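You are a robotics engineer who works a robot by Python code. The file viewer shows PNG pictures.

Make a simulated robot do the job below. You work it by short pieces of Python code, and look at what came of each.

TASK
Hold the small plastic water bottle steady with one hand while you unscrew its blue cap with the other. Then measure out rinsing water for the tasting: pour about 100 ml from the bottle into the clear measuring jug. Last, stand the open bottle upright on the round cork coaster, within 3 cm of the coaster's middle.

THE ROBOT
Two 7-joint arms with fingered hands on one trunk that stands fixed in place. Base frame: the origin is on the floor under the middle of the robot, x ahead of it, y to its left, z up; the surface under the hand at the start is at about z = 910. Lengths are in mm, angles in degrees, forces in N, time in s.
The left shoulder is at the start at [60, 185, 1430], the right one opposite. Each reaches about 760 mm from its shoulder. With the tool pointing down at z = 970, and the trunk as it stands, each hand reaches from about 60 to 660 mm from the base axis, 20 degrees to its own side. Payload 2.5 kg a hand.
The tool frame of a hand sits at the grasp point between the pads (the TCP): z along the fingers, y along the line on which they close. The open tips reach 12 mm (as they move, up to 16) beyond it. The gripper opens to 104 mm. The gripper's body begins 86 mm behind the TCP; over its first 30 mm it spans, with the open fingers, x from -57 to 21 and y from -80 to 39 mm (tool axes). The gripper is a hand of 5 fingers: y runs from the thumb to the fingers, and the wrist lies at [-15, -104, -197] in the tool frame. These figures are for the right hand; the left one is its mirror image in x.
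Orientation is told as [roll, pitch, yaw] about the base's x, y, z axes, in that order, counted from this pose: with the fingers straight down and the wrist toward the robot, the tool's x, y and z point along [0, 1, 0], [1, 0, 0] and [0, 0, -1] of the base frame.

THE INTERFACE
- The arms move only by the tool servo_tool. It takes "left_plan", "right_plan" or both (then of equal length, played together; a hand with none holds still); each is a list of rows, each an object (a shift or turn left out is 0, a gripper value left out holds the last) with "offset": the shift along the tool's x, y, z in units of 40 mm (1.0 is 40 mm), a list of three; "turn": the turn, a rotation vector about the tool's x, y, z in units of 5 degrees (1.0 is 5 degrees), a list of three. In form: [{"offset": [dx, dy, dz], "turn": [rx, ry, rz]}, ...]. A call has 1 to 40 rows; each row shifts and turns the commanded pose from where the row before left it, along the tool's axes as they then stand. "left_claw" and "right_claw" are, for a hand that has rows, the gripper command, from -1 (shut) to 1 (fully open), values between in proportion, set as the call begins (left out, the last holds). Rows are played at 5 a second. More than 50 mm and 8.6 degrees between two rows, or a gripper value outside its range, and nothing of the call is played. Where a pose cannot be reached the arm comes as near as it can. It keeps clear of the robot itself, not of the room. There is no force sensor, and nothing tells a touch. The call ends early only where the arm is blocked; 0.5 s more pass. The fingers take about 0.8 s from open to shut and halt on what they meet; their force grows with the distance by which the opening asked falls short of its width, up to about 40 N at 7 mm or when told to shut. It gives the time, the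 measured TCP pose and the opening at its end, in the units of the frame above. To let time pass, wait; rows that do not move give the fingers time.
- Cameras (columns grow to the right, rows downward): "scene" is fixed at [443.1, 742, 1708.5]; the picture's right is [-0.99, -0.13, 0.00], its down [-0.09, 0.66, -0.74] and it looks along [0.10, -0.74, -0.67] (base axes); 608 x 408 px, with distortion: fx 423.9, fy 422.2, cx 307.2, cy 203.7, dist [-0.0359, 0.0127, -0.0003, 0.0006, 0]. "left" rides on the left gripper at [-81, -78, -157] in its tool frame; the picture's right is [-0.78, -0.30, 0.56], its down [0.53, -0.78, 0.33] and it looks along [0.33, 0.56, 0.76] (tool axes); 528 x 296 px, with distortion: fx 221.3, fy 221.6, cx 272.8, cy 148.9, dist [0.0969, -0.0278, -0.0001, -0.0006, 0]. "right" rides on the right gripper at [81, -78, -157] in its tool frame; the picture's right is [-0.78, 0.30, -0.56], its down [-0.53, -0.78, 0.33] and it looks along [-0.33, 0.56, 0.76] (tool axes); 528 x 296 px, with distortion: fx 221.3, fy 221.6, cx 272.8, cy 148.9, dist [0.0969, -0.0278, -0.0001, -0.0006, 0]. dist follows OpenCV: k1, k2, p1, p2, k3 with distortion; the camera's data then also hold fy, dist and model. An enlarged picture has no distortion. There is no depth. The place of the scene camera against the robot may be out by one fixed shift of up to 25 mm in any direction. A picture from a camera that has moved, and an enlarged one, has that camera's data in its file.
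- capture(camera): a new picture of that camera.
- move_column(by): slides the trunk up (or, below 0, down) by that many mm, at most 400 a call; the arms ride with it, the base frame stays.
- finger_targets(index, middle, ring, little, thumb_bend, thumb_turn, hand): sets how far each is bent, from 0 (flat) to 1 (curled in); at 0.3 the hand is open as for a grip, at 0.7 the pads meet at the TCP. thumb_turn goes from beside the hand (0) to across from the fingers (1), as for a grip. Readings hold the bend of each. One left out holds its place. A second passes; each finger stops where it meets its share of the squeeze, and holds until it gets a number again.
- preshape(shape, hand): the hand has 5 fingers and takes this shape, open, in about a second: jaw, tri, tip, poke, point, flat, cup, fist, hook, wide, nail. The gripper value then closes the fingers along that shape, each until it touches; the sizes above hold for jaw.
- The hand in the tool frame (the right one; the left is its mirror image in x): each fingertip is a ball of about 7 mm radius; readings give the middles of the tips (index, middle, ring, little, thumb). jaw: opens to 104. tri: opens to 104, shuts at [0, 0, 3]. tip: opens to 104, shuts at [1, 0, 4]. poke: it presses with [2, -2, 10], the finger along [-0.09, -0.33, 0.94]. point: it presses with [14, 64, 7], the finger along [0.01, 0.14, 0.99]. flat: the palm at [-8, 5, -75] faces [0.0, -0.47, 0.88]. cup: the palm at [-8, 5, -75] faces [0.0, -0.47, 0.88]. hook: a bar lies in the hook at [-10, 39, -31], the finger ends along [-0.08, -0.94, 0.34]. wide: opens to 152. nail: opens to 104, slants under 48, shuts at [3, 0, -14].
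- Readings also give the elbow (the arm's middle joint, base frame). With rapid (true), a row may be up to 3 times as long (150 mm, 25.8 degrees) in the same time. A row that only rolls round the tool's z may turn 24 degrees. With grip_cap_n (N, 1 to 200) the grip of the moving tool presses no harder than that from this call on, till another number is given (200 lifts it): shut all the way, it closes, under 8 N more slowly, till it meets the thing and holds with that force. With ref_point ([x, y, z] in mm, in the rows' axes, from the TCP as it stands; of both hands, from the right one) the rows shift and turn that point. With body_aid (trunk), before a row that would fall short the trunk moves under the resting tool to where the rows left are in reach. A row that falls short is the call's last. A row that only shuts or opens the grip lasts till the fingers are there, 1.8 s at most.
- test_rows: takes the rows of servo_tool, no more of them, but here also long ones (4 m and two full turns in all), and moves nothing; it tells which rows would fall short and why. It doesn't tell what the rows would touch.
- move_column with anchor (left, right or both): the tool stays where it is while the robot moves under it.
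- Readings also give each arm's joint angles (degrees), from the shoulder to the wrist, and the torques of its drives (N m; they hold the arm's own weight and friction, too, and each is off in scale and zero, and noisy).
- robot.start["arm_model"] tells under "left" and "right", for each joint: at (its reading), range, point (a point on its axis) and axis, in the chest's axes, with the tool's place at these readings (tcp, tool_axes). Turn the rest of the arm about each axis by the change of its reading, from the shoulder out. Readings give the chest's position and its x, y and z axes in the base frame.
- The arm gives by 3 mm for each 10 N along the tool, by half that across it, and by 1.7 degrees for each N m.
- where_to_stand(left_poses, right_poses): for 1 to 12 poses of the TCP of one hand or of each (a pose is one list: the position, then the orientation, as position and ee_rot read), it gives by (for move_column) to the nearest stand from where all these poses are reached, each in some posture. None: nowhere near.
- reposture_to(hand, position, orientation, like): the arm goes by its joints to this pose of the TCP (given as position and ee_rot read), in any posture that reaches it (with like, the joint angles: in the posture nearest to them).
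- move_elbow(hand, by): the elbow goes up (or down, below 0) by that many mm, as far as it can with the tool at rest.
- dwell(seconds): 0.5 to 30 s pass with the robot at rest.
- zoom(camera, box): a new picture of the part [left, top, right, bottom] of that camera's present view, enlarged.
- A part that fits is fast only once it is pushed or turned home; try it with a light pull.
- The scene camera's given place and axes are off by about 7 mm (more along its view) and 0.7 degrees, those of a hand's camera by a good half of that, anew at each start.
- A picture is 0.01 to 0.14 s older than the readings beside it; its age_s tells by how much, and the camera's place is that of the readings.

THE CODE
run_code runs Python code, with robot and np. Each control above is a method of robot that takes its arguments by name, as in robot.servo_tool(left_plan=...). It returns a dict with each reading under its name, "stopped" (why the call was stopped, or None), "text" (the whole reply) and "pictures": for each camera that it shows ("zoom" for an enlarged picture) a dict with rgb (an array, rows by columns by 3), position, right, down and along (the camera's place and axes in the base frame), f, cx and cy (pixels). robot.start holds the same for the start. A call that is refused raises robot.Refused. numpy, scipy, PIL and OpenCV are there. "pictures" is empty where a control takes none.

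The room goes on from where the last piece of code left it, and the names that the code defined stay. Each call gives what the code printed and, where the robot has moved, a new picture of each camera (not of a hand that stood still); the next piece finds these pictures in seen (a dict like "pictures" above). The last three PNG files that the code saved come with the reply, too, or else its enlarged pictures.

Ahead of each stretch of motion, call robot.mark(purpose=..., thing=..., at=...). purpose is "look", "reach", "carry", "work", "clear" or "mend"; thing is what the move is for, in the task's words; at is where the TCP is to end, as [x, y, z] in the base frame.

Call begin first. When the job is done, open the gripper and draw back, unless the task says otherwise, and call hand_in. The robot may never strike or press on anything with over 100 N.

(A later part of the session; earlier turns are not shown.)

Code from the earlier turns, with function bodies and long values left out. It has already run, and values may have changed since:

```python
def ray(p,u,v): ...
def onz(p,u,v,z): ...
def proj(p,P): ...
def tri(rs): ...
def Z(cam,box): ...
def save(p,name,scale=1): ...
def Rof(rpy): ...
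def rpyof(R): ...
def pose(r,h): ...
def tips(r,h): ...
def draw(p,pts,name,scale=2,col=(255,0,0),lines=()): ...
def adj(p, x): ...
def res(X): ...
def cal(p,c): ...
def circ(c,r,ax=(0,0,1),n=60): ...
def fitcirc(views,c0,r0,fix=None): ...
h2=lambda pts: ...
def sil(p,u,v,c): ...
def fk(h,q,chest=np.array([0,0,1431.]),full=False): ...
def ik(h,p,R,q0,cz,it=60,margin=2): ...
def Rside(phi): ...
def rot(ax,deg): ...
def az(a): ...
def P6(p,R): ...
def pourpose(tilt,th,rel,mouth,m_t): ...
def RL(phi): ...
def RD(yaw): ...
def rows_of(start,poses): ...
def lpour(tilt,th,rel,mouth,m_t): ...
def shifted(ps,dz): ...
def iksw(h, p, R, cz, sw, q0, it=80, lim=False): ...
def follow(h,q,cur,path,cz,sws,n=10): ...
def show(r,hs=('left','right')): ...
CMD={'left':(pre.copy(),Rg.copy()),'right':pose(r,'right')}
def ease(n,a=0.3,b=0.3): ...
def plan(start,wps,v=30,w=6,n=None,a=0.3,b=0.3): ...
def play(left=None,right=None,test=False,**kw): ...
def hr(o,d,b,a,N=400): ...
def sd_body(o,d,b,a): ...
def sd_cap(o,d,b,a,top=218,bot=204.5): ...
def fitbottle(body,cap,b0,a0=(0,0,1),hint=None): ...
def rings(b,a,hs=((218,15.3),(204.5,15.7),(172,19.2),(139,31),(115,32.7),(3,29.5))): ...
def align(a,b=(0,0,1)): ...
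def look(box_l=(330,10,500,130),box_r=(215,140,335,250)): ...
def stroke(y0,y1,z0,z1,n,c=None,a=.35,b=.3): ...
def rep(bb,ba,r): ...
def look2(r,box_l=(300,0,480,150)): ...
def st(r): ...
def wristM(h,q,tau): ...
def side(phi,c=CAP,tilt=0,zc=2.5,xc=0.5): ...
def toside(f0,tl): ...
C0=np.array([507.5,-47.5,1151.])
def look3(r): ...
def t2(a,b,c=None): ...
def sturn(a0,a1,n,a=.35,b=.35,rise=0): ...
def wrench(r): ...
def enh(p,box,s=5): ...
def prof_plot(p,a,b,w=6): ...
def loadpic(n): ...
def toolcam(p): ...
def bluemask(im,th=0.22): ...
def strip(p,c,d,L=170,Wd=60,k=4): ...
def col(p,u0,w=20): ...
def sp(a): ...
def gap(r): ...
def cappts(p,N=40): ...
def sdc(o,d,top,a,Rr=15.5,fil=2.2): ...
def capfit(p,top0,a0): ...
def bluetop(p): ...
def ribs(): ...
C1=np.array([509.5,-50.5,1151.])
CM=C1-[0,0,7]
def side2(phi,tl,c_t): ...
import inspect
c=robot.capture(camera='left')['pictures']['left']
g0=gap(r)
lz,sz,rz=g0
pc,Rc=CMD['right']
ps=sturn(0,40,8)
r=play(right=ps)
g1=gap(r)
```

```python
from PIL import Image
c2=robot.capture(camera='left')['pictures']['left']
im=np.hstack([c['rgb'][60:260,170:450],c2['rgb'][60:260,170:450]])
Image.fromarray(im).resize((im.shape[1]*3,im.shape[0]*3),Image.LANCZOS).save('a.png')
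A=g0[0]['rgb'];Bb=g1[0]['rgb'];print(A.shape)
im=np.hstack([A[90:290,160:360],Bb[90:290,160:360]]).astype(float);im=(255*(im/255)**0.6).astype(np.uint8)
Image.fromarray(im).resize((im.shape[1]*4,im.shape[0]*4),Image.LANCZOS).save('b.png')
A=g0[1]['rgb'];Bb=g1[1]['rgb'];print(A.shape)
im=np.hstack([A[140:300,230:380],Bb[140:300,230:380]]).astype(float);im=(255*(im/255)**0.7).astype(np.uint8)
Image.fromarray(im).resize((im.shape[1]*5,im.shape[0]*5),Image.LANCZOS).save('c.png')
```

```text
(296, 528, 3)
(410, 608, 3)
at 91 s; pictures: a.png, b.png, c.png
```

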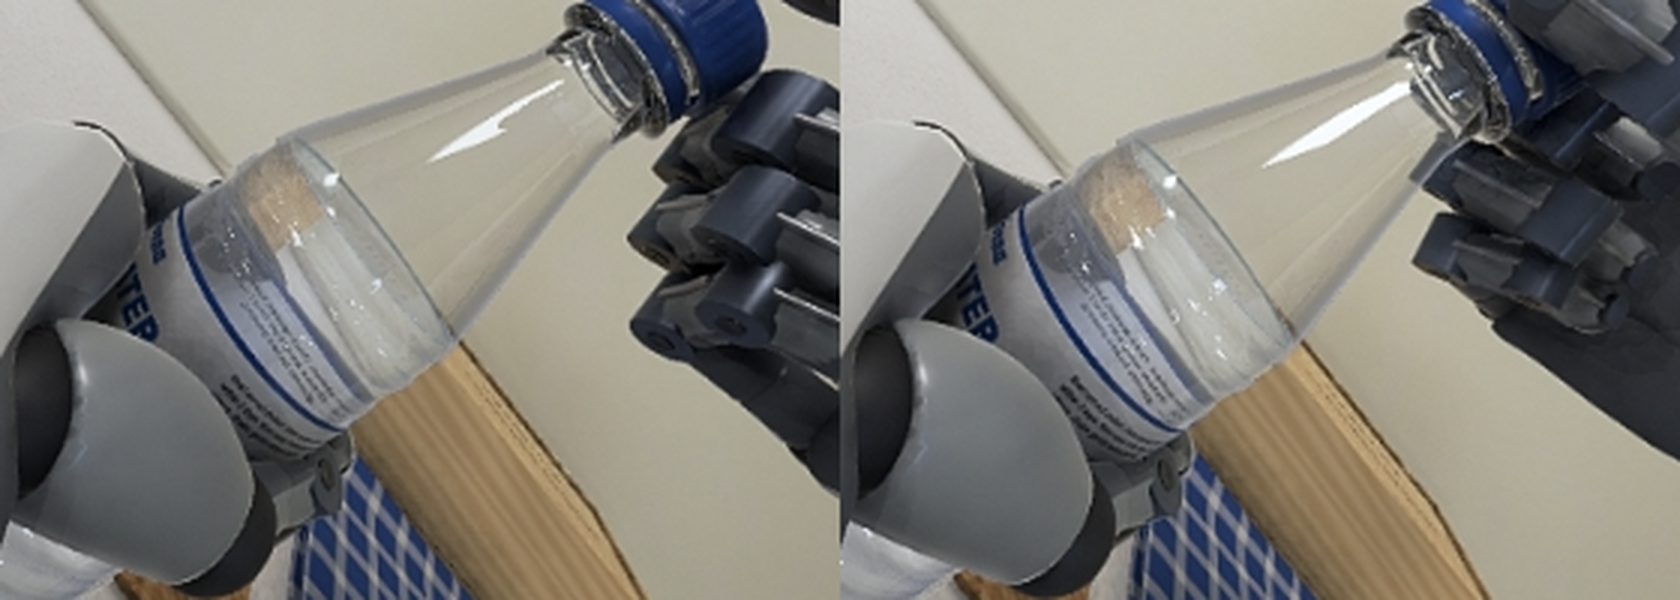

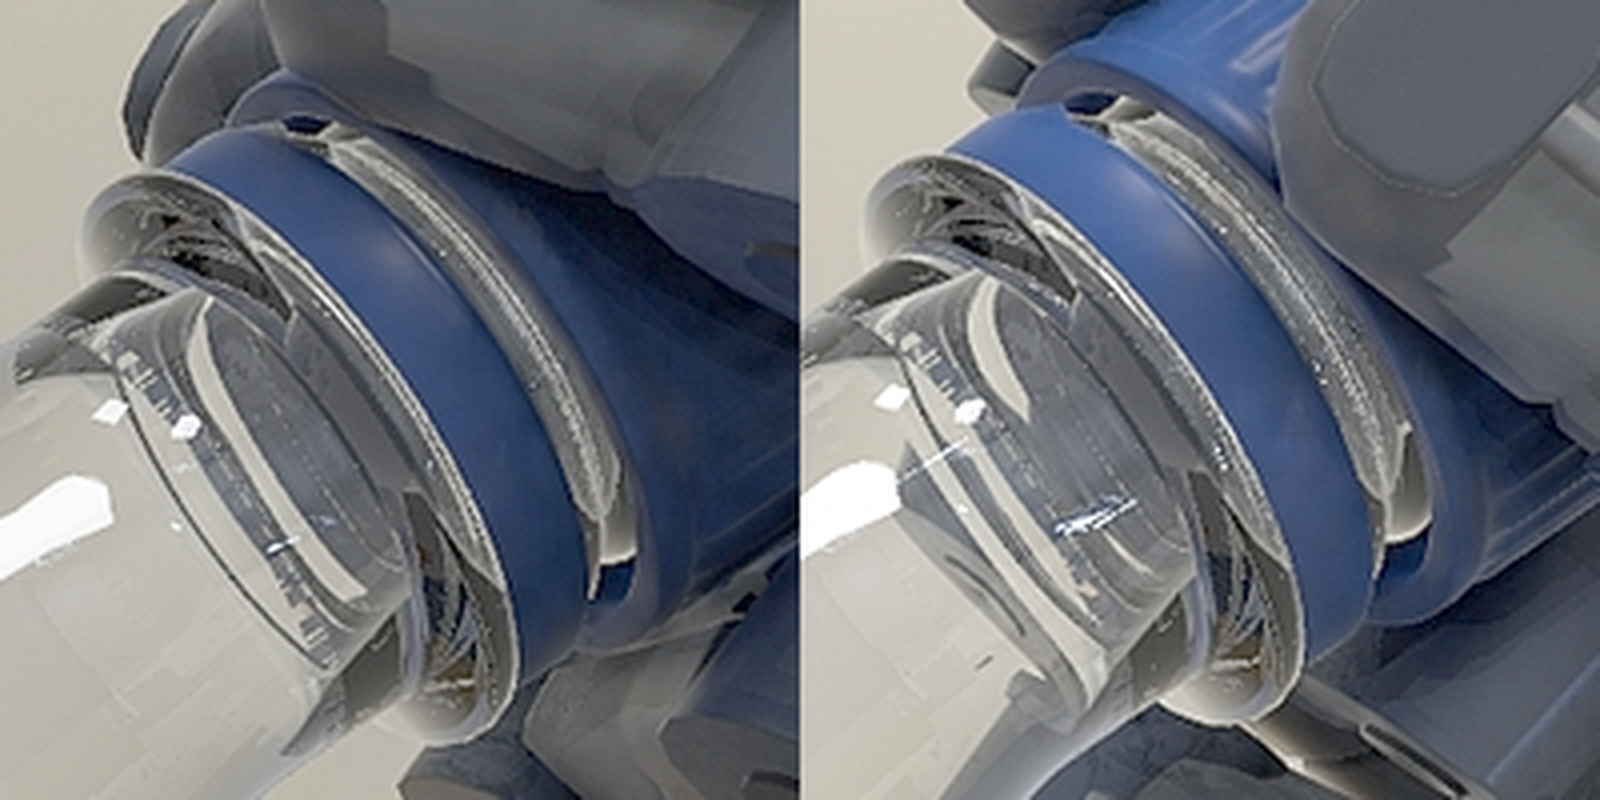

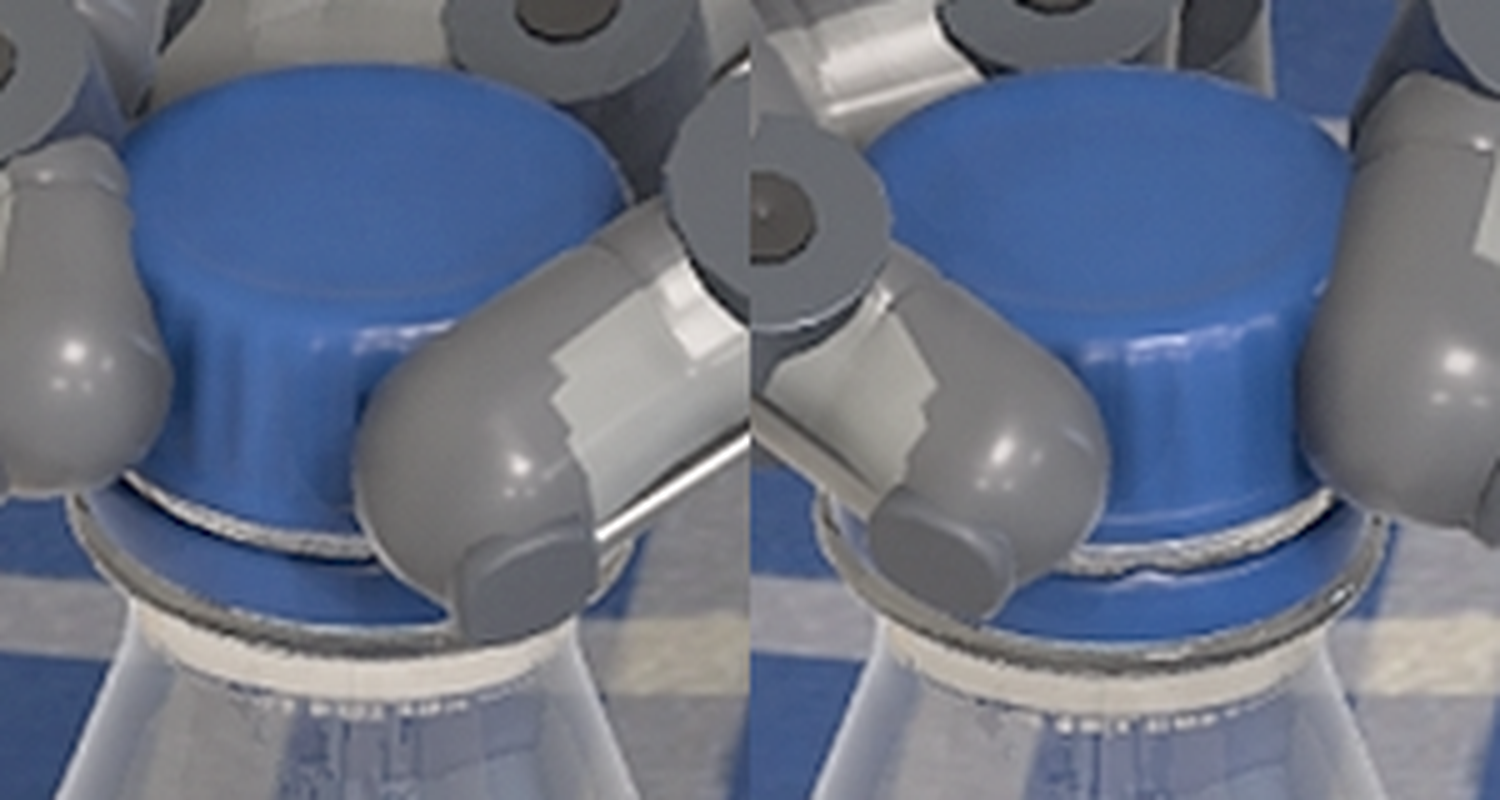

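```python
cc=np.array([509.3,-52.0])
p0,R0=CMD['right']
w=[(p0-R0[:,2]*6+[0,0,2],R0),(p0-R0[:,2]*18+[0,0,22],Rof([66,0,8])),(np.r_[cc+[0,-8],1188],Rof([38,0,-40])),(np.r_[cc,1180],RD(-95))]
ps=plan((p0,R0),w,v=14,w=7.5,a=.25,b=.25)
print(len(ps))
play(right=ps,test=True)
ps2=ps+[(np.r_[cc,1150],RD(-95))]
play(right=ps2,test=True)
q=np.array(r['right_joint angles'])
for p,R in ps2+stroke(-95,45,1150,1151,10,cc):
    q,e,el=ik('right',p,R,q,1299);print(p.round(),np.round(rpyof(R)),q.round(),round(e,1),el.round())
```

```text
32
32 rows: right hand would fall short: row 7, 8, 9, 10, 11, 12, 23, 24, 25, 26, 27, 28, 29, 30 (row 7: joint 7 at its end (1 is at the shoulder); short by 2.0 mm and 4.0 degrees; another posture of the arm reaches the last pose; with body_aid the robot looks for a place from which the rows are in reach)
right fingertips at the last pose, as now bent (base frame): [[517.0, -67.0, 1182.0], [459.0, -62.0, 1187.0], [443.0, -62.0, 1174.0], [434.0, -65.0, 1166.0], [507.0, -43.0, 1182.0]]
33 rows: right hand would fall short: row 7, 8, 9, 10, 11, 12, 23, 24, 25, 26, 27, 28, 29, 30 (row 7: joint 7 at its end (1 is at the shoulder); short by 2.0 mm and 4.0 degrees; another posture of the arm reaches the last pose; with body_aid the robot looks for a place from which the rows are in reach)
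right fingertips at the last pose, as now bent (base frame): [[517.0, -67.0, 1152.0], [459.0, -62.0, 1156.0], [443.0, -62.0, 1144.0], [434.0, -65.0, 1136.0], [507.0, -43.0, 1152.0]]
[ 504.  -45. 1145.] [ 0.  0. -0.] [  36.   22.  -11.   80.  -86.   73. -162.] 0.0 [ 225. -282. 1107.]
[ 505.  -49. 1147.] [ 0.  0. -0.] [  37.   22.  -11.   79.  -86.   73. -162.] 0.0 [ 226. -284. 1109.]
[ 506.  -50. 1150.] [3. 0. 0.] [  36.   22.  -10.   77.  -84.   74. -164.] 0.2 [ 225. -281. 1107.]
[ 506.  -52. 1152.] [7. 0. 1.] [  36.   20.   -8.   75.  -81.   74. -166.] 0.0 [ 225. -275. 1104.]
[ 507.  -53. 1155.] [13.  1.  1.] [  35.   18.   -6.   71.  -77.   75. -170.] 0.0 [ 224. -267. 1100.]
[ 507.  -55. 1158.] [19.  1.  2.] [  35.    5.   13.   68.  -90.   87. -170.] 3.2 [ 231. -213. 1091.]
[ 508.  -57. 1160.] [26.  1.  3.] [  36.   -3.   26.   65.  -97.   95. -170.] 15.9 [ 223. -213. 1084.]
[ 508.  -58. 1162.] [33.  1.  4.] [  36.   -6.   30.   62.  -95.   96. -170.] 21.7 [ 221. -199. 1081.]
[ 509.  -59. 1164.] [41.  1.  5.] [  36.   -9.   34.   59.  -93.   97. -170.] 24.5 [ 220. -184. 1081.]
[ 509.  -59. 1166.] [48.  1.  6.] [  37.  -13.   41.   56.  -94.  100. -170.] 30.9 [ 221. -161. 1083.]
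[ 509.  -60. 1168.] [55.  1.  7.] [  39.  -17.   50.   53.  -96.  103. -170.] 35.3 [ 224. -141. 1088.]
[ 509.  -60. 1170.] [62.  0.  8.] [  40.  -19.   55.   50.  -96.  104. -170.] 36.1 [ 226. -127. 1093.]
[ 509.  -60. 1173.] [64.  1.  5.] [  39.  -21.   55.   53.  -94.  103. -170.] 34.1 [ 219. -120. 1090.]
[ 509.  -60. 1176.] [61.  2. -1.] [  37.  -21.   55.   61.  -97.  100. -170.] 32.7 [ 207. -117. 1082.]
[ 509.  -60. 1178.] [57.  3. -8.] [  30.  -21.   43.   72.  -89.   89. -170.] 24.6 [ 202. -101. 1084.]
[ 509.  -60. 1181.] [ 53.   3. -14.] [  25.  -21.   37.   80.  -89.   82. -170.] 23.0 [ 185. -100. 1074.]
[ 509.  -60. 1184.] [ 49.   3. -21.] [  21.  -21.   33.   88.  -91.   75. -170.] 21.5 [ 167.  -98. 1066.]
[ 509.  -60. 1186.] [ 45.   2. -27.] [  17.  -21.   28.   95.  -93.   67. -170.] 19.8 [ 150.  -97. 1059.]
[ 509.  -60. 1187.] [ 42.   1. -33.] [  13.  -21.   24.  101.  -97.   60. -170.] 17.9 [ 133.  -96. 1054.]
[ 509.  -60. 1188.] [ 38.   0. -40.] [   9.  -21.   20.  106. -102.   53. -170.] 15.6 [ 117.  -95. 1050.]
[ 509.  -60. 1188.] [ 34.   2. -46.] [   2.  -10.    6.  109.  -97.   33. -170.] 0.3 [  91. -140. 1034.]
[ 509.  -59. 1188.] [ 30.   3. -52.] [  -0.  -14.    4.  115. -117.   29. -157.] 0.0 [  78. -123. 1036.]
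[ 509.  -59. 1188.] [ 26.   4. -58.] [  -2.  -21.    4.  120. -136.   30. -147.] 0.2 [  70.  -89. 1046.]
[ 509.  -58. 1187.] [ 22.   5. -64.] [  -4.  -21.   -3.  123. -162.   28. -126.] 0.6 [  62.  -87. 1046.]
[ 509.  -57. 1187.] [ 17.   5. -70.] [  -5.  -21.   -2.  123. -162.   27. -128.] 23.5 [  59.  -88. 1046.]
[ 509.  -56. 1186.] [ 13.   4. -76.] [  -5.  -21.   -1.  123. -162.   27. -129.] 45.4 [  56.  -88. 1046.]
[ 509.  -55. 1184.] [  9.   3. -81.] [  -6.  -21.   -1.  123. -162.   25. -131.] 65.5 [  53.  -88. 1046.]
[ 509.  -54. 1183.] [  6.   3. -86.] [  -7.  -21.   -0.  122. -162.   24. -132.] 83.1 [  50.  -88. 1046.]
[ 509.  -53. 1182.] [  3.   2. -90.] [  -8.  -21.   -0.  122. -162.   22. -133.] 97.5 [  47.  -88. 1046.]
[ 509.  -53. 1181.] [  2.   1. -93.] [  -8.  -21.   -0.  122. -162.   21. -134.] 108.1 [  44.  -88. 1047.]
[ 509.  -52. 1180.] [  0.   0. -94.] [  -8.  -21.   -0.  121. -162.   20. -135.] 114.6 [  43.  -88. 1047.]
[ 509.  -52. 1180.] [  0.   0. -95.] [  -9.  -21.   -0.  121. -162.   20. -135.] 116.8 [  42.  -88. 1047.]
[ 509.  -52. 1150.] [  0.   0. -95.] [ -11.  -21.   -1.  117. -162.   13. -136.] 109.4 [  32.  -88. 1048.]
[ 509.  -52. 1150.] [  0.   0. -91.] [ -10.  -21.   -0.  119. -162.   19. -135.] 99.3 [  36.  -88. 1047.]
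[ 509.  -52. 1150.] [  0.   0. -80.] [  -6.  -21.    2.  123. -162.   33. -134.] 70.5 [  53.  -89. 1046.]
[ 509.  -52. 1150.] [  0.   0. -63.] [   1.  -21.    4.  125. -162.   52. -135.] 28.7 [  86.  -90. 1047.]
[ 509.  -52. 1150.] [  0.   0. -45.] [  10.  -12.    7.  122. -151.   66. -135.] 0.1 [ 127. -131. 1042.]
[ 509.  -52. 1150.] [  0.   0. -27.] [  20.   -1.   10.  108. -126.   74. -145.] 0.1 [ 170. -186. 1051.]
[ 509.  -52. 1151.] [ 0.  0. -8.] [  31.    6.    9.   89. -109.   84. -157.] 0.0 [ 216. -217. 1080.]
[ 509.  -52. 1151.] [ 0.  0. 10.] [  45.   15.   -5.   64.  -90.   89. -170.] 3.8 [ 260. -255. 1130.]
[ 509.  -52. 1151.] [ 0.  0. 27.] [  52.    8.    5.   53. -102.  105. -170.] 48.2 [ 278. -252. 1154.]
[ 509.  -52. 1151.] [ 0.  0. 40.] [  55.    7.    5.   48. -102.  112. -170.] 76.6 [ 288. -243. 1166.]
[ 509.  -52. 1151.] [ 0.  0. 45.] [  58.    8.   -1.   49.  -97.  113. -170.] 81.5 [ 297. -221. 1172.]
at 91 s; pictures: scene
```

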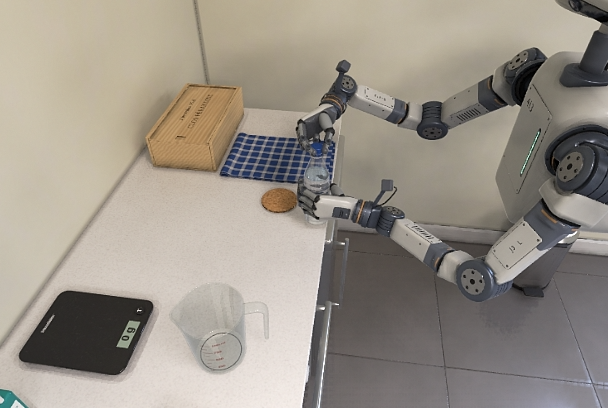

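```python
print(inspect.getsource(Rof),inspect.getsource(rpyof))
R0=np.array([[0,1,0],[1,0,0],[0,0,-1.]]).T
pa,Ra=CMD['right'];print(rpyof(Ra),rpyof(CMD['left'][1]))
w=[(pa-Ra[:,2]*6+[0,0,2],Ra),(pa-Ra[:,2]*18+[0,0,22],Rof([66,0,8])),(np.r_[cc+[0,-8],1188],Rof([38,0,-40])),(np.r_[cc,1180],RD(-95))]
ps=plan((pa,Ra),w,v=14,w=7.5,a=.25,b=.25)
print(len(ps))
ps2=ps+[(np.r_[cc,1150],RD(-95))]
play(right=ps2,test=True)
q=np.array(r['right_joint angles'])
for p,R in ps2+stroke(-95,45,1150,1151,10,cc):
    q,e,el=ik('right',p,R,q,1299);print(p.round(),np.round(rpyof(R)),q.round(),round(e,1),el.round())
```

```text
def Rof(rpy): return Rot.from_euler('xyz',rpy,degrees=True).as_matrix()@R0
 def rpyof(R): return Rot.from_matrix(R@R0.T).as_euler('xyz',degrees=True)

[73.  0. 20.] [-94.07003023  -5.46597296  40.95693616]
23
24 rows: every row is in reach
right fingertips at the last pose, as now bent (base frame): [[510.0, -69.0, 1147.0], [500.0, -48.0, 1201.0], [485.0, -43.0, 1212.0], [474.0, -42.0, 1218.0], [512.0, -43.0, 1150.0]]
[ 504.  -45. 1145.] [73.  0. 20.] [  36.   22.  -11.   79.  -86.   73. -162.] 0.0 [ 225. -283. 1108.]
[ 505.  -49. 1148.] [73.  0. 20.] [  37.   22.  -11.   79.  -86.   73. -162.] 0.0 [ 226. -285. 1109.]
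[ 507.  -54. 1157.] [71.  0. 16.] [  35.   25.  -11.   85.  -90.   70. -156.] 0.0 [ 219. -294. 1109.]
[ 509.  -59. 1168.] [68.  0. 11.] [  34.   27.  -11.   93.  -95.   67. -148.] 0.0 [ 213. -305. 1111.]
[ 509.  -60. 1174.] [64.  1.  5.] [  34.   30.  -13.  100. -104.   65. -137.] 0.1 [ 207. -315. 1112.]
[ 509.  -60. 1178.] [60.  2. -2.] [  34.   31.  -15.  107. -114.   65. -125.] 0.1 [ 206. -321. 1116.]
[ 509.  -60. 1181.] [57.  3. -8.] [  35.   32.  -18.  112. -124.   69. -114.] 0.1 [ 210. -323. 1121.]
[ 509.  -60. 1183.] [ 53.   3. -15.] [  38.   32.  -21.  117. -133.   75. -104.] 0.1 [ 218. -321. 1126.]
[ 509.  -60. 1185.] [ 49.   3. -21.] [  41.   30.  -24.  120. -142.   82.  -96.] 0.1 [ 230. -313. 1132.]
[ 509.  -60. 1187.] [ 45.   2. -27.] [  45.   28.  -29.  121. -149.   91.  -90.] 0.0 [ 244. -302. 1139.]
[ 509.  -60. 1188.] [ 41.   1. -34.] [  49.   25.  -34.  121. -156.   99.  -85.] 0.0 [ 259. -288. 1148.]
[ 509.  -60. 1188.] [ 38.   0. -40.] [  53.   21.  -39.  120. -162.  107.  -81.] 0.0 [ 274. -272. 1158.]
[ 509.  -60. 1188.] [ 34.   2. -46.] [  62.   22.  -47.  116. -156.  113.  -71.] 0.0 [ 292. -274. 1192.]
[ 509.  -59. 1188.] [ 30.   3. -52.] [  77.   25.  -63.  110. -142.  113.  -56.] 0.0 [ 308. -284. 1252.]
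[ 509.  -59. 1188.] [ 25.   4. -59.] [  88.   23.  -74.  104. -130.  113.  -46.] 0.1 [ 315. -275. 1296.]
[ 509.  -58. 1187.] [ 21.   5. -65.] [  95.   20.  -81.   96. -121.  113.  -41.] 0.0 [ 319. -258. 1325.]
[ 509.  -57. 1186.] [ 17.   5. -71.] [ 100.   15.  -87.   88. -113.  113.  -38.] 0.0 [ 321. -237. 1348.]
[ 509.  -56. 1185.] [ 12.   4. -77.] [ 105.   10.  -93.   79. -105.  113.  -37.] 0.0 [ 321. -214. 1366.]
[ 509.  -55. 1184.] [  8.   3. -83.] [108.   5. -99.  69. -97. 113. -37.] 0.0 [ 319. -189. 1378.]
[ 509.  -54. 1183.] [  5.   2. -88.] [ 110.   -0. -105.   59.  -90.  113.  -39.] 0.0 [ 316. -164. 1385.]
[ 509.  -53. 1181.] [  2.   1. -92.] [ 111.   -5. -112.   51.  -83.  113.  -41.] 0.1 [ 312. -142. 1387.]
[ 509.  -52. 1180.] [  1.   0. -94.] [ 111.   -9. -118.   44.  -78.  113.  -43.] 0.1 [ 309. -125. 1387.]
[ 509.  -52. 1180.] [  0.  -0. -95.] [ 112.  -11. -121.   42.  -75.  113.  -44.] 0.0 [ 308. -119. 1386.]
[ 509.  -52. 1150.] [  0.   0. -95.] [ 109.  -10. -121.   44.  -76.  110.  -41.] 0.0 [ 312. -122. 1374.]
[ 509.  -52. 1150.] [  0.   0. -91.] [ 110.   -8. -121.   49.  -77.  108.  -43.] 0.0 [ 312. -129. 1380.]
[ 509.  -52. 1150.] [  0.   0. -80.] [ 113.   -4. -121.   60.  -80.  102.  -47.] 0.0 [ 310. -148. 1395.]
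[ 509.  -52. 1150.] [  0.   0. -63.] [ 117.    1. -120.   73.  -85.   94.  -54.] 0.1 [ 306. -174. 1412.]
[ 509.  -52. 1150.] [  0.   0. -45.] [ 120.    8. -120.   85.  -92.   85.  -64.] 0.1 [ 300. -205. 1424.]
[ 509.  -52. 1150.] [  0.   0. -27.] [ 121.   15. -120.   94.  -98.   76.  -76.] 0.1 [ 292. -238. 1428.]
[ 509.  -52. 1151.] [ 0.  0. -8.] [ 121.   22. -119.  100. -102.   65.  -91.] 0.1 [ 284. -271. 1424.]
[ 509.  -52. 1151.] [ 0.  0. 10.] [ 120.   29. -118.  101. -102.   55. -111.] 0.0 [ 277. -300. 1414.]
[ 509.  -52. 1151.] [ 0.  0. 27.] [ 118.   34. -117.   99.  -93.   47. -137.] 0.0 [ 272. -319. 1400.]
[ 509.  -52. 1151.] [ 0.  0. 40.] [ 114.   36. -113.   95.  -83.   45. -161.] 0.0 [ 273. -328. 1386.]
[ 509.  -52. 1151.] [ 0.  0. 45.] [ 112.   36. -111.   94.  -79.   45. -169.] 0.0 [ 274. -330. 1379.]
at 91 s; pictures: scene
```

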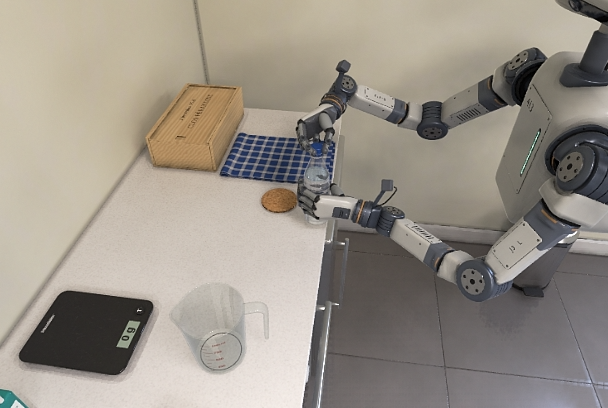

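```python
robot.mark(purpose='reach',thing='blue cap',at=[509,-52,1180])
ps=plan((pa,Ra),w,v=14,w=8,a=.2,b=.2)
print(len(ps))
r=play(right=ps,right_claw=0.1)
if r['stopped'] is None:
    r=robot.preshape(shape='tri',hand='right')
st(r);show(r)
sv=ribs();rv=cal(Z('right',[220,130,340,250]),'right');pR,RR=pose(r,'right');save(sv,'a.png',2);save(rv,'b.png',2)
```

```text
21
right err [0.2 0.5 0.8] [0.4 0.1 0.1]
t 95.9 stopped None chest [0.0, -0.0, 1297.9]
right [509.5, -51.5, 1180.8] [-0.1, 0.4, -94.9] w 57.7 q [109.7, -9.2, -114.4, 42.3, -81.1, 115.3, -43.8] el [308.9, -124.0, 1378.3]
 Rtips [[8.0, 58.2, 2.6], [-8.8, 56.0, 3.9], [0.1, -58.7, 2.6]] 
 Ltips [[-5.2, 21.1, 2.1], [10.8, 12.4, 0.1], [27.0, 18.9, 0.2], [42.4, 24.2, -12.3], [0.3, -16.1, -0.6]] 31.6 [532.9, -75.3, 1028.6] [-94.0, -5.3, 40.8] 
 tq [9.82, 1.27, 1.55, -2.85, -0.36, 0.88, 0.04] [8.89, -3.3, 1.59, 6.46, -1.17, 0.69, -0.05]
t 96.8 stopped None chest [0.0, -0.0, 1298.0]
left [532.9, -75.3, 1028.6] [-94.0, -5.3, 40.8] w 31.6 q [18.4, 5.6, -54.0, 75.0, 87.9, 39.6, 18.9] el [159.6, 194.8, 1044.7]
right [510.0, -51.6, 1180.5] [0.0, 0.3, -94.8] w 98.5 q [109.7, -9.1, -114.3, 42.4, -81.3, 115.3, -43.8] el [308.9, -124.0, 1378.3]
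at 97 s; pictures: scene, right, a.png, b.png
```

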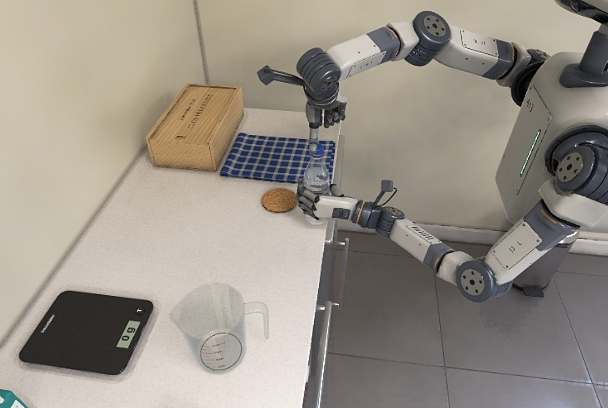

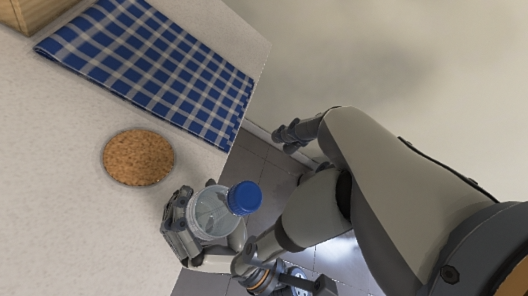

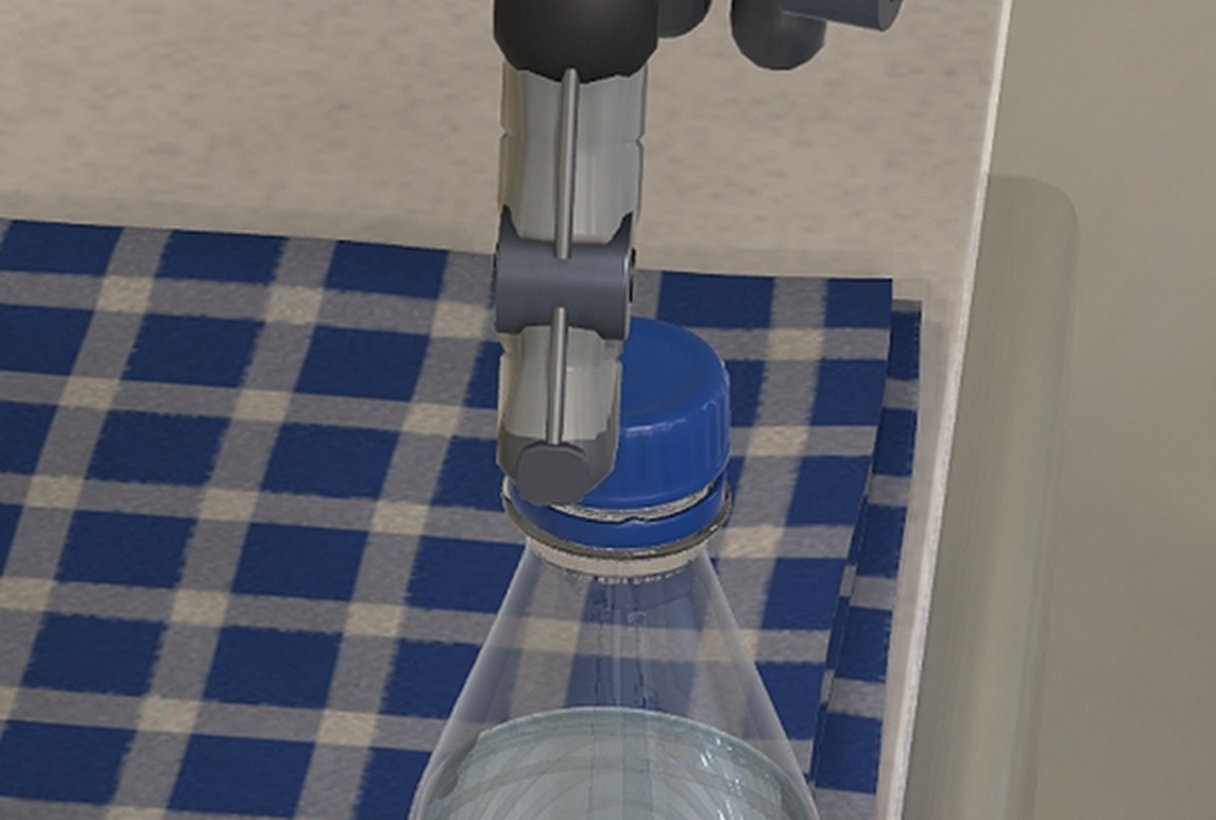

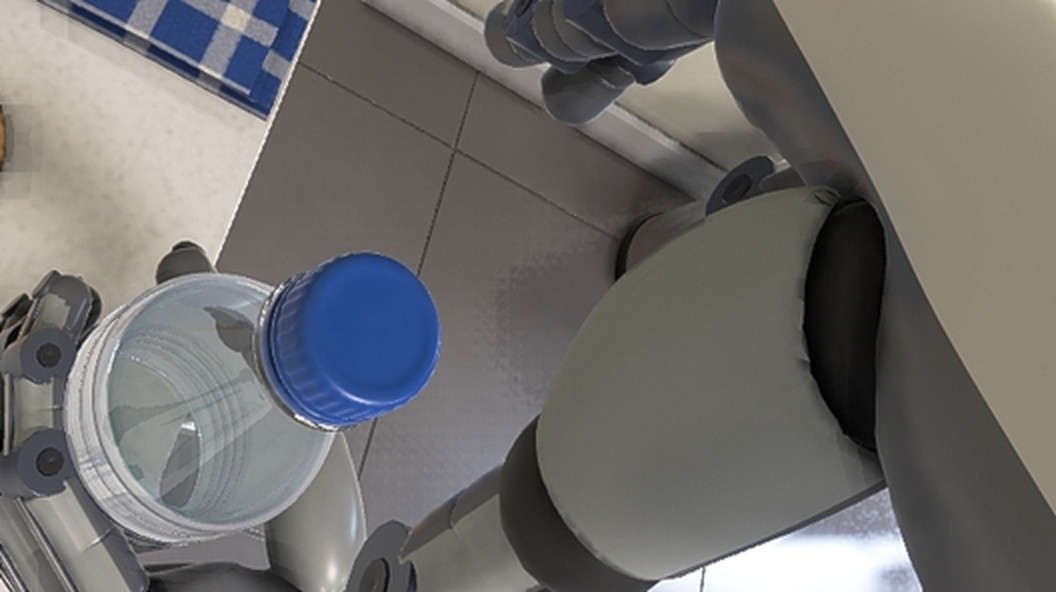

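```python
print(t2((625,370),(373,326)))
print(onz(rv,*h2([(373,326)])[0],1151.3),onz(sv,*h2([(625,370)])[0],1151.3))
f=capfit(rv,[508,-51,1151],[0.03,-0.03,1]);print(f[0],f[1],f[3])
```

```text
(array([ 510.1,  -50.1, 1150.9]), array([-0. , -1.4, 29.6]), [1.2, 1.2])
[ 511.4375746   -49.21210008 1151.3       ] [ 509.18910756  -50.81486654 1151.3       ]
numpy/_core/_methods.py:222: RuntimeWarning: Degrees of freedom <= 0 for slice
  ret = _var(a, axis=axis, dtype=dtype, out=out, ddof=ddof,
numpy/_core/_methods.py:180: RuntimeWarning: invalid value encountered in divide
  arrmean = um.true_divide(arrmean, div, out=arrmean,
numpy/_core/_methods.py:214: RuntimeWarning: invalid value encountered in scalar divide
  ret = ret.dtype.type(ret / rcount)
[ 508.  -51. 1151.] [ 0.02997304 -0.02997304  0.99910121] nan
at 97 s; pictures: none, as the robot has not moved
```

```python
cc=np.array([510.2,-50.2])
robot.mark(purpose='reach',thing='blue cap',at=[510,-50,1148])
r=play(right=plan(CMD['right'],[(np.r_[cc,1148.0],RD(-95))],n=4),right_claw=-0.1)
r=play(right=[CMD['right']],right_claw=-1,grip_cap_n=20)
st(r)
sv=ribs();rv=cal(Z('right',[220,130,340,250]),'right');lv=cal(Z('left',[335,20,440,115]),'left');save(sv,'a.png',2);save(rv,'b.png',2);save(lv,'c.png',2)
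play(right=stroke(-95,43,1148,1149.2,10,cc),test=True)
```

```text
right err [0.3 0.7 0.4] [ 0.2 -0.   0.2]
t 98.2 stopped None chest [-0.0, -0.1, 1299.6]
right [510.5, -49.5, 1148.4] [0.0, 0.2, -94.8] w 40.3 q [103.9, -7.8, -109.3, 44.3, -88.3, 114.8, -40.7] el [320.9, -130.2, 1357.2]
right err [0.4 0.8 0.7] [ 0.3 -0.   0.2]
t 99.6 stopped None chest [0.1, -0.2, 1299.5]
right [510.6, -49.4, 1148.7] [0.0, 0.3, -94.8] w 23.6 q [103.9, -7.8, -109.3, 44.2, -88.2, 114.8, -40.7] el [320.9, -130.2, 1357.2]
 Rtips [[9.2, 19.1, 3.8], [-9.0, 17.8, 3.7], [-0.3, -21.6, 3.4]] 
 Ltips [[-5.2, 21.1, 2.1], [10.8, 12.4, 0.1], [27.0, 18.9, 0.2], [42.4, 24.2, -12.3], [0.3, -16.1, -0.6]] 31.6 [532.9, -75.4, 1028.7] [-94.1, -5.4, 40.7] 
 tq [9.89, 0.77, 1.84, -2.42, -0.37, 0.84, 0.08] [8.88, -3.66, 1.73, 6.47, -1.02, 0.61, -0.08]
10 rows: every row is in reach
right fingertips at the last pose, as now bent (base frame): [[517.0, -31.0, 1146.0], [529.0, -45.0, 1146.0], [522.0, -73.0, 1207.0], [528.0, -82.0, 1213.0], [494.0, -65.0, 1147.0]]
at 100 s; pictures: scene, right, a.png, b.png, c.png
```

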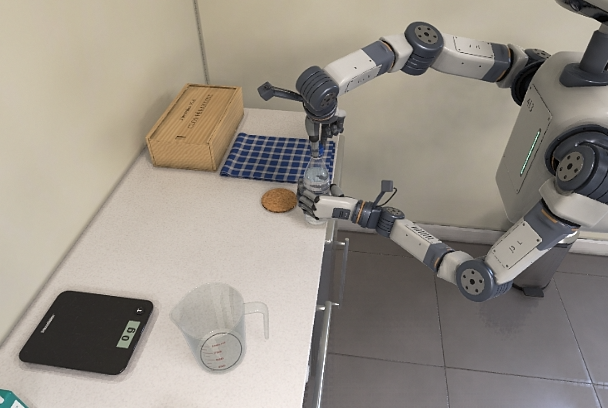

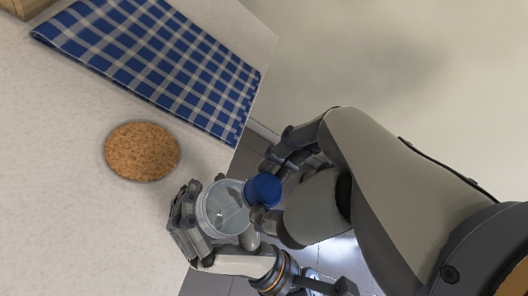

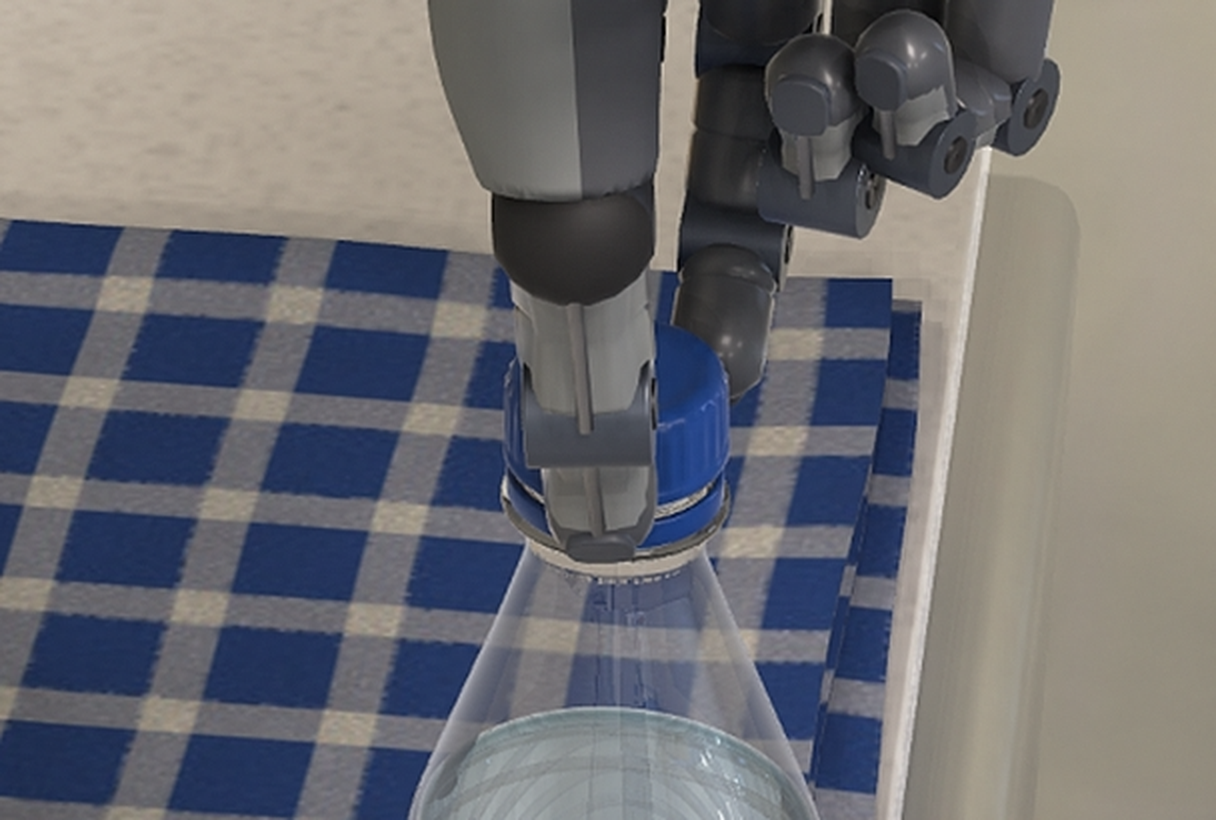

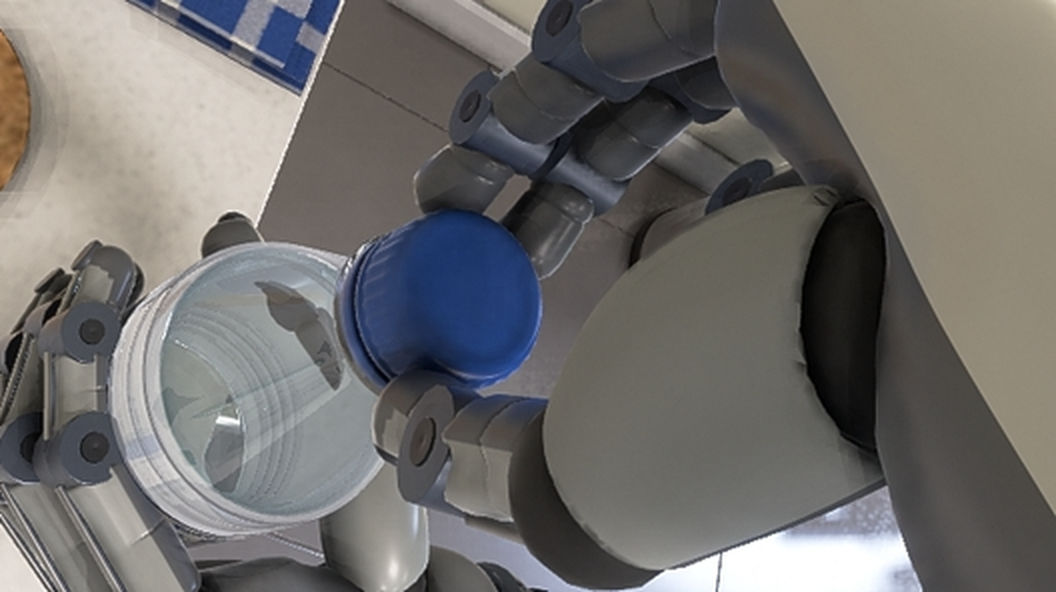

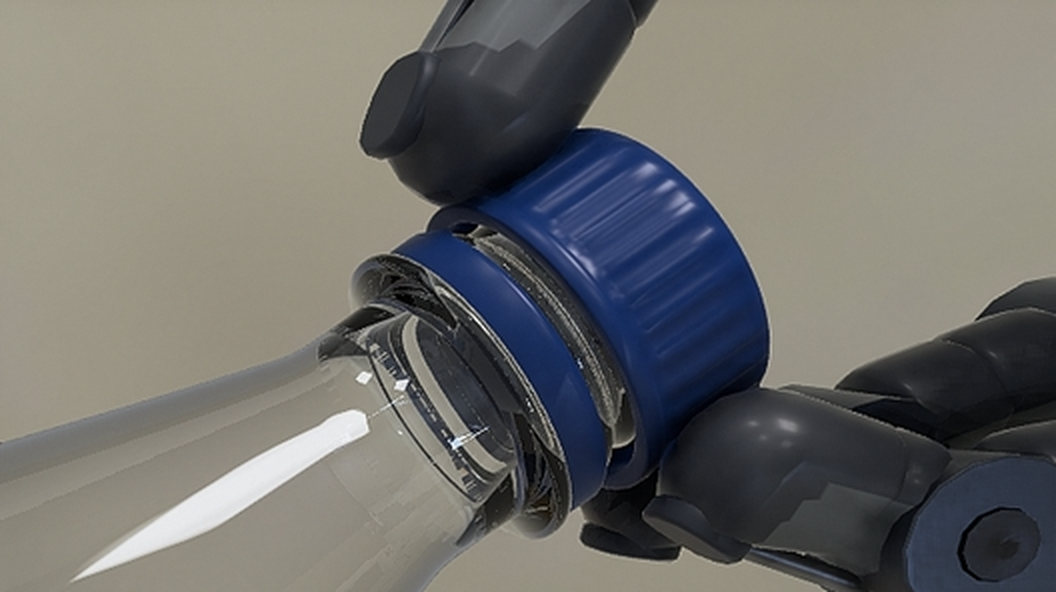

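```python
lv_0=lv
robot.mark(purpose='work',thing='blue cap',at=[510,-50,1149])
r=play(right=stroke(-95,43,1148,1149.4,10,cc))
st(r)
sv=ribs();rv=cal(Z('right',[220,130,340,250]),'right');lv=cal(Z('left',[335,20,440,115]),'left');save(sv,'a.png',2);save(rv,'b.png',2);save(lv,'c.png',2)
```

```text
right err [0.8 0.1 0.8] [ 0.6 -0.   0.1]
t 102.0 stopped None chest [0.1, -0.2, 1299.5]
right [511.0, -50.1, 1150.2] [0.4, -0.4, 43.1] w 21.1 q [104.5, 38.0, -100.5, 94.3, -87.8, 51.2, -164.7] el [280.0, -337.9, 1355.2]
 Rtips [[9.2, 19.1, 3.8], [-9.0, 17.8, 3.7], [-0.6, -19.4, 2.5]] 
 Ltips [[-5.2, 21.1, 2.1], [10.8, 12.4, 0.1], [27.0, 18.9, 0.2], [42.4, 24.2, -12.3], [0.3, -16.1, -0.6]] 31.6 [532.4, -75.1, 1029.0] [-94.6, -5.3, 41.0] 
 tq [8.66, -1.02, 4.35, -0.62, 0.4, -0.39, 0.03] [9.27, -3.72, 1.63, 6.1, -1.21, 0.62, -0.17]
at 102 s; pictures: scene, right, a.png, b.png, c.png
```

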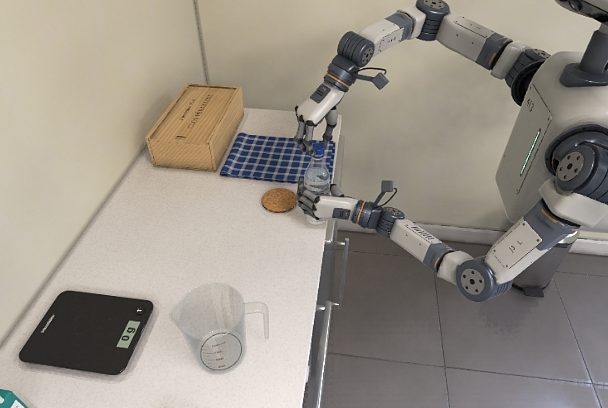

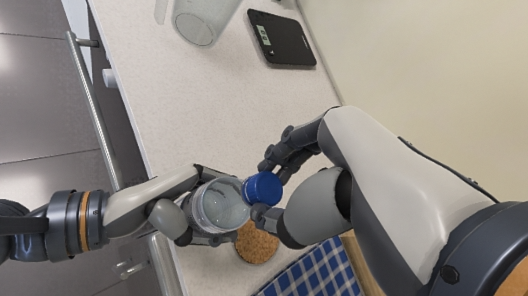

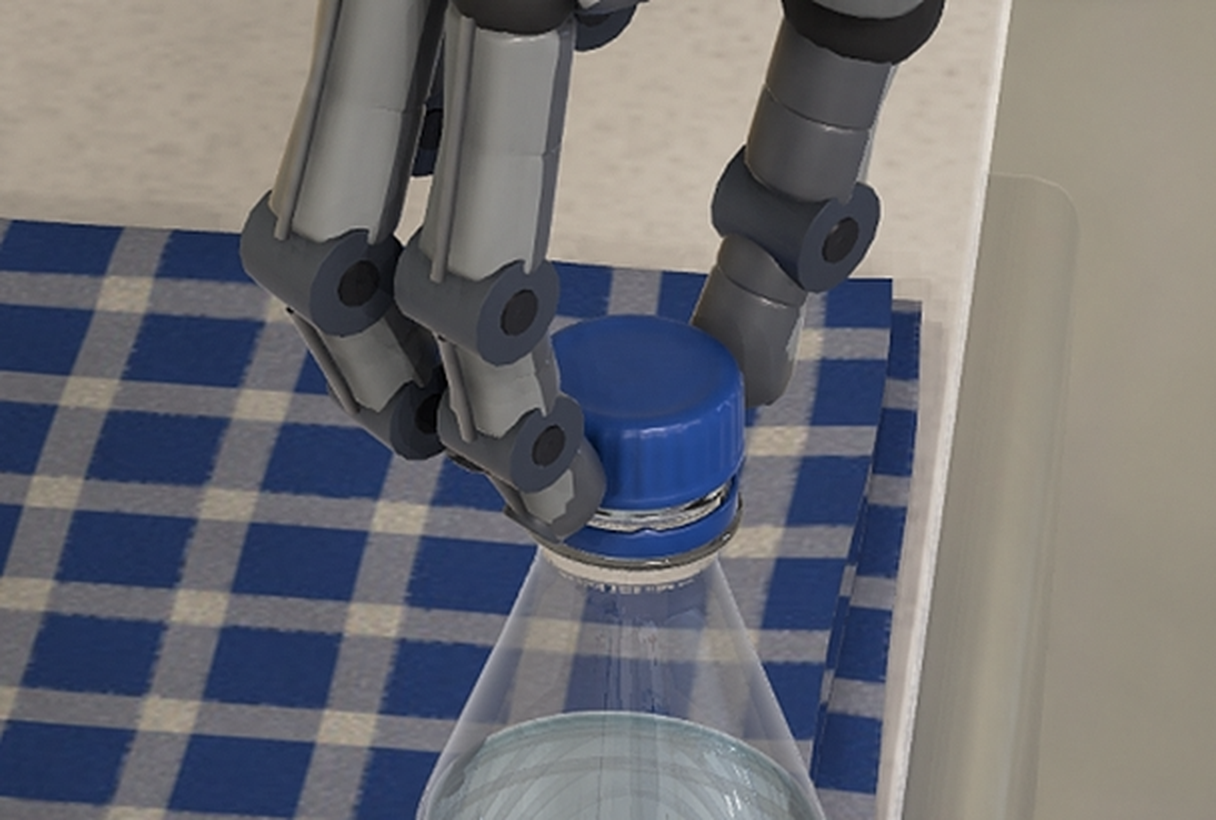

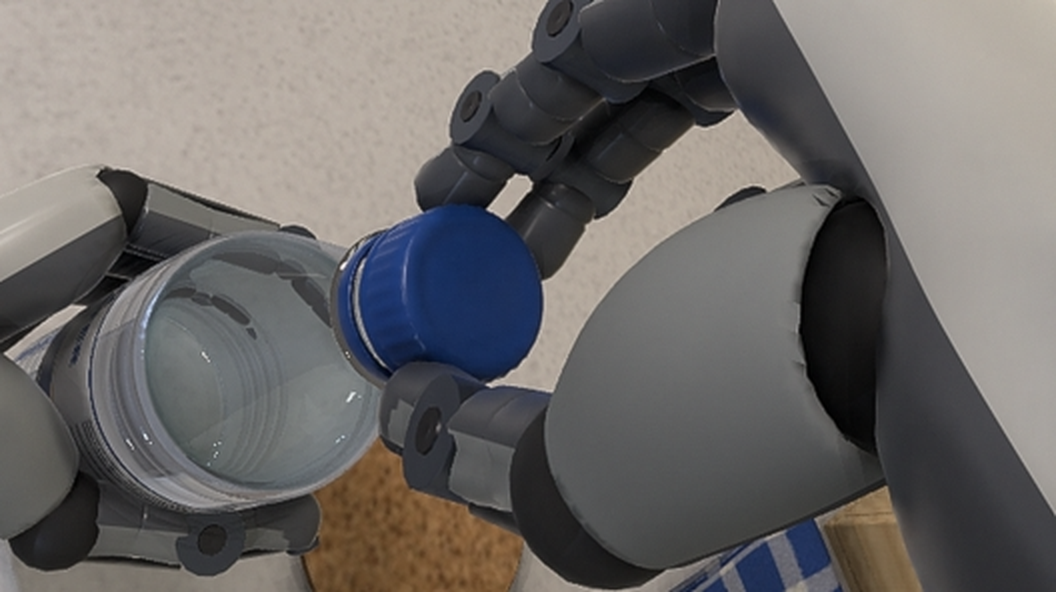

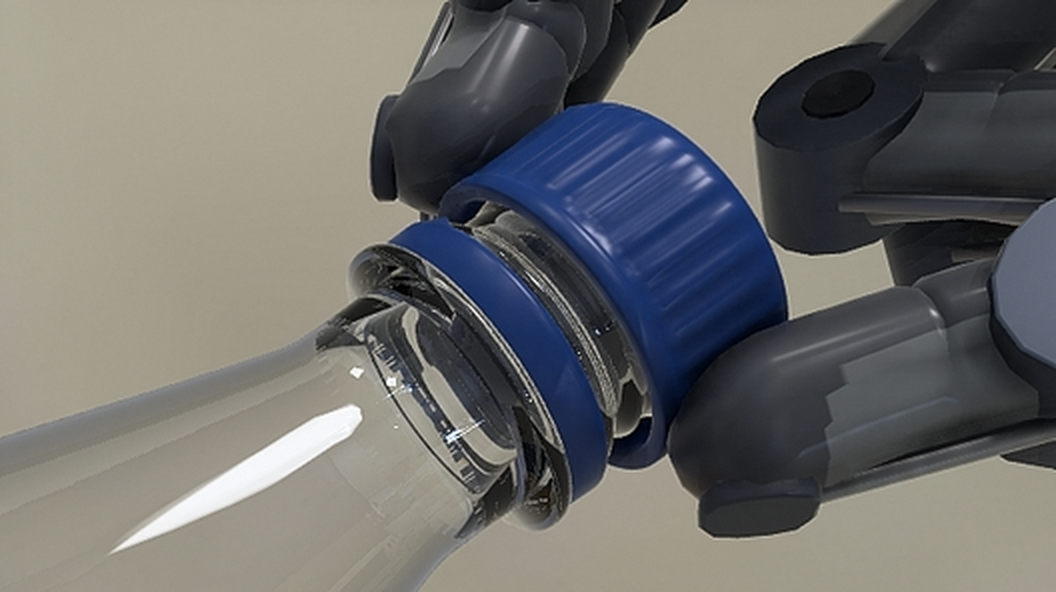

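```python
cc=np.array([509.8,-50.0])
def cycle(z0,z1,zprev):
    global r
    robot.mark(purpose='work',thing='blue cap',at=[510,-50,float(round(z1))])
    back=stroke(43,-95,zprev,z0,8,cc,a=.4,b=.25)
    r=play(right=[CMD['right']]*1+back,right_claw=0.0)
    if r['stopped']: return
    r=play(right=[CMD['right']],right_claw=-1,grip_cap_n=20)
    print(r['right_fingertips'])
    if r['stopped'] or not 18<r['right_width']<30: return
    r=play(right=stroke(-95,43,z0,z1,9,cc,a=.3,b=.3))
    st(r)
def views():
    global sv,rv,lv
    sv=ribs();rv=cal(Z('right',[220,130,340,250]),'right');lv=cal(Z('left',[335,20,440,115]),'left');save(sv,'a.png',2);save(rv,'b.png',2);save(lv,'c.png',2)
print(max(abs(np.diff([43]+[rpyof(R)[2] for p,R in stroke(43,-95,0,0,8,cc,a=.4,b=.25)]))))
cycle(1149.2,1152.0,1149.4);views()
```

```text
22.584283240459193
right err [-0.9  0.2  0.5] [ 0.1  0.3 -0.1]
t 105.1 stopped None chest [-0.3, -0.7, 1297.6]
right [508.9, -49.8, 1149.7] [-0.3, 0.1, -95.1] w 52.9 q [104.2, -8.3, -109.2, 43.4, -87.9, 115.6, -41.0] el [322.7, -125.0, 1356.6]
right err [-0.4  0.1  0.1] [ 0.2  0.1 -0.1]
t 106.6 stopped None chest [-0.2, -0.7, 1297.6]
right [509.4, -49.9, 1149.3] [-0.1, 0.2, -95.1] w 24.1 q [104.2, -8.2, -109.2, 43.5, -88.0, 115.4, -41.1] el [320.0, -126.7, 1355.7]
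[[9.7, 18.1, 4.1], [-8.4, 16.7, 4.6], [-25.9, -7.3, -57.4], [-35.5, -7.4, -63.6], [0.1, -22.3, 3.3]]
right err [ 0.2 -0.8  0.3] [ 0.2 -0.1  0.1]
t 108.8 stopped None chest [0.9, -0.8, 1301.2]
right [510.0, -50.8, 1152.3] [0.1, -0.2, 43.1] w 20.2 q [102.9, 38.1, -98.0, 94.3, -89.0, 53.0, -164.6] el [279.5, -338.2, 1346.8]
 Rtips [[9.4, 17.9, 3.8], [-9.0, 16.4, 4.0], [-1.7, -19.9, 4.0]] 
 Ltips [[-5.2, 21.1, 2.1], [10.8, 12.4, 0.1], [27.0, 18.9, 0.2], [42.4, 24.2, -12.3], [0.3, -16.1, -0.6]] 31.6 [532.3, -76.3, 1030.5] [-94.6, -5.6, 40.9] 
 tq [8.63, -0.93, 4.25, -0.3, 0.38, -0.51, 0.09] [9.52, -3.7, 1.82, 5.78, -0.99, 0.67, -0.07]
at 109 s; pictures: scene, a.png, b.png, c.png
```

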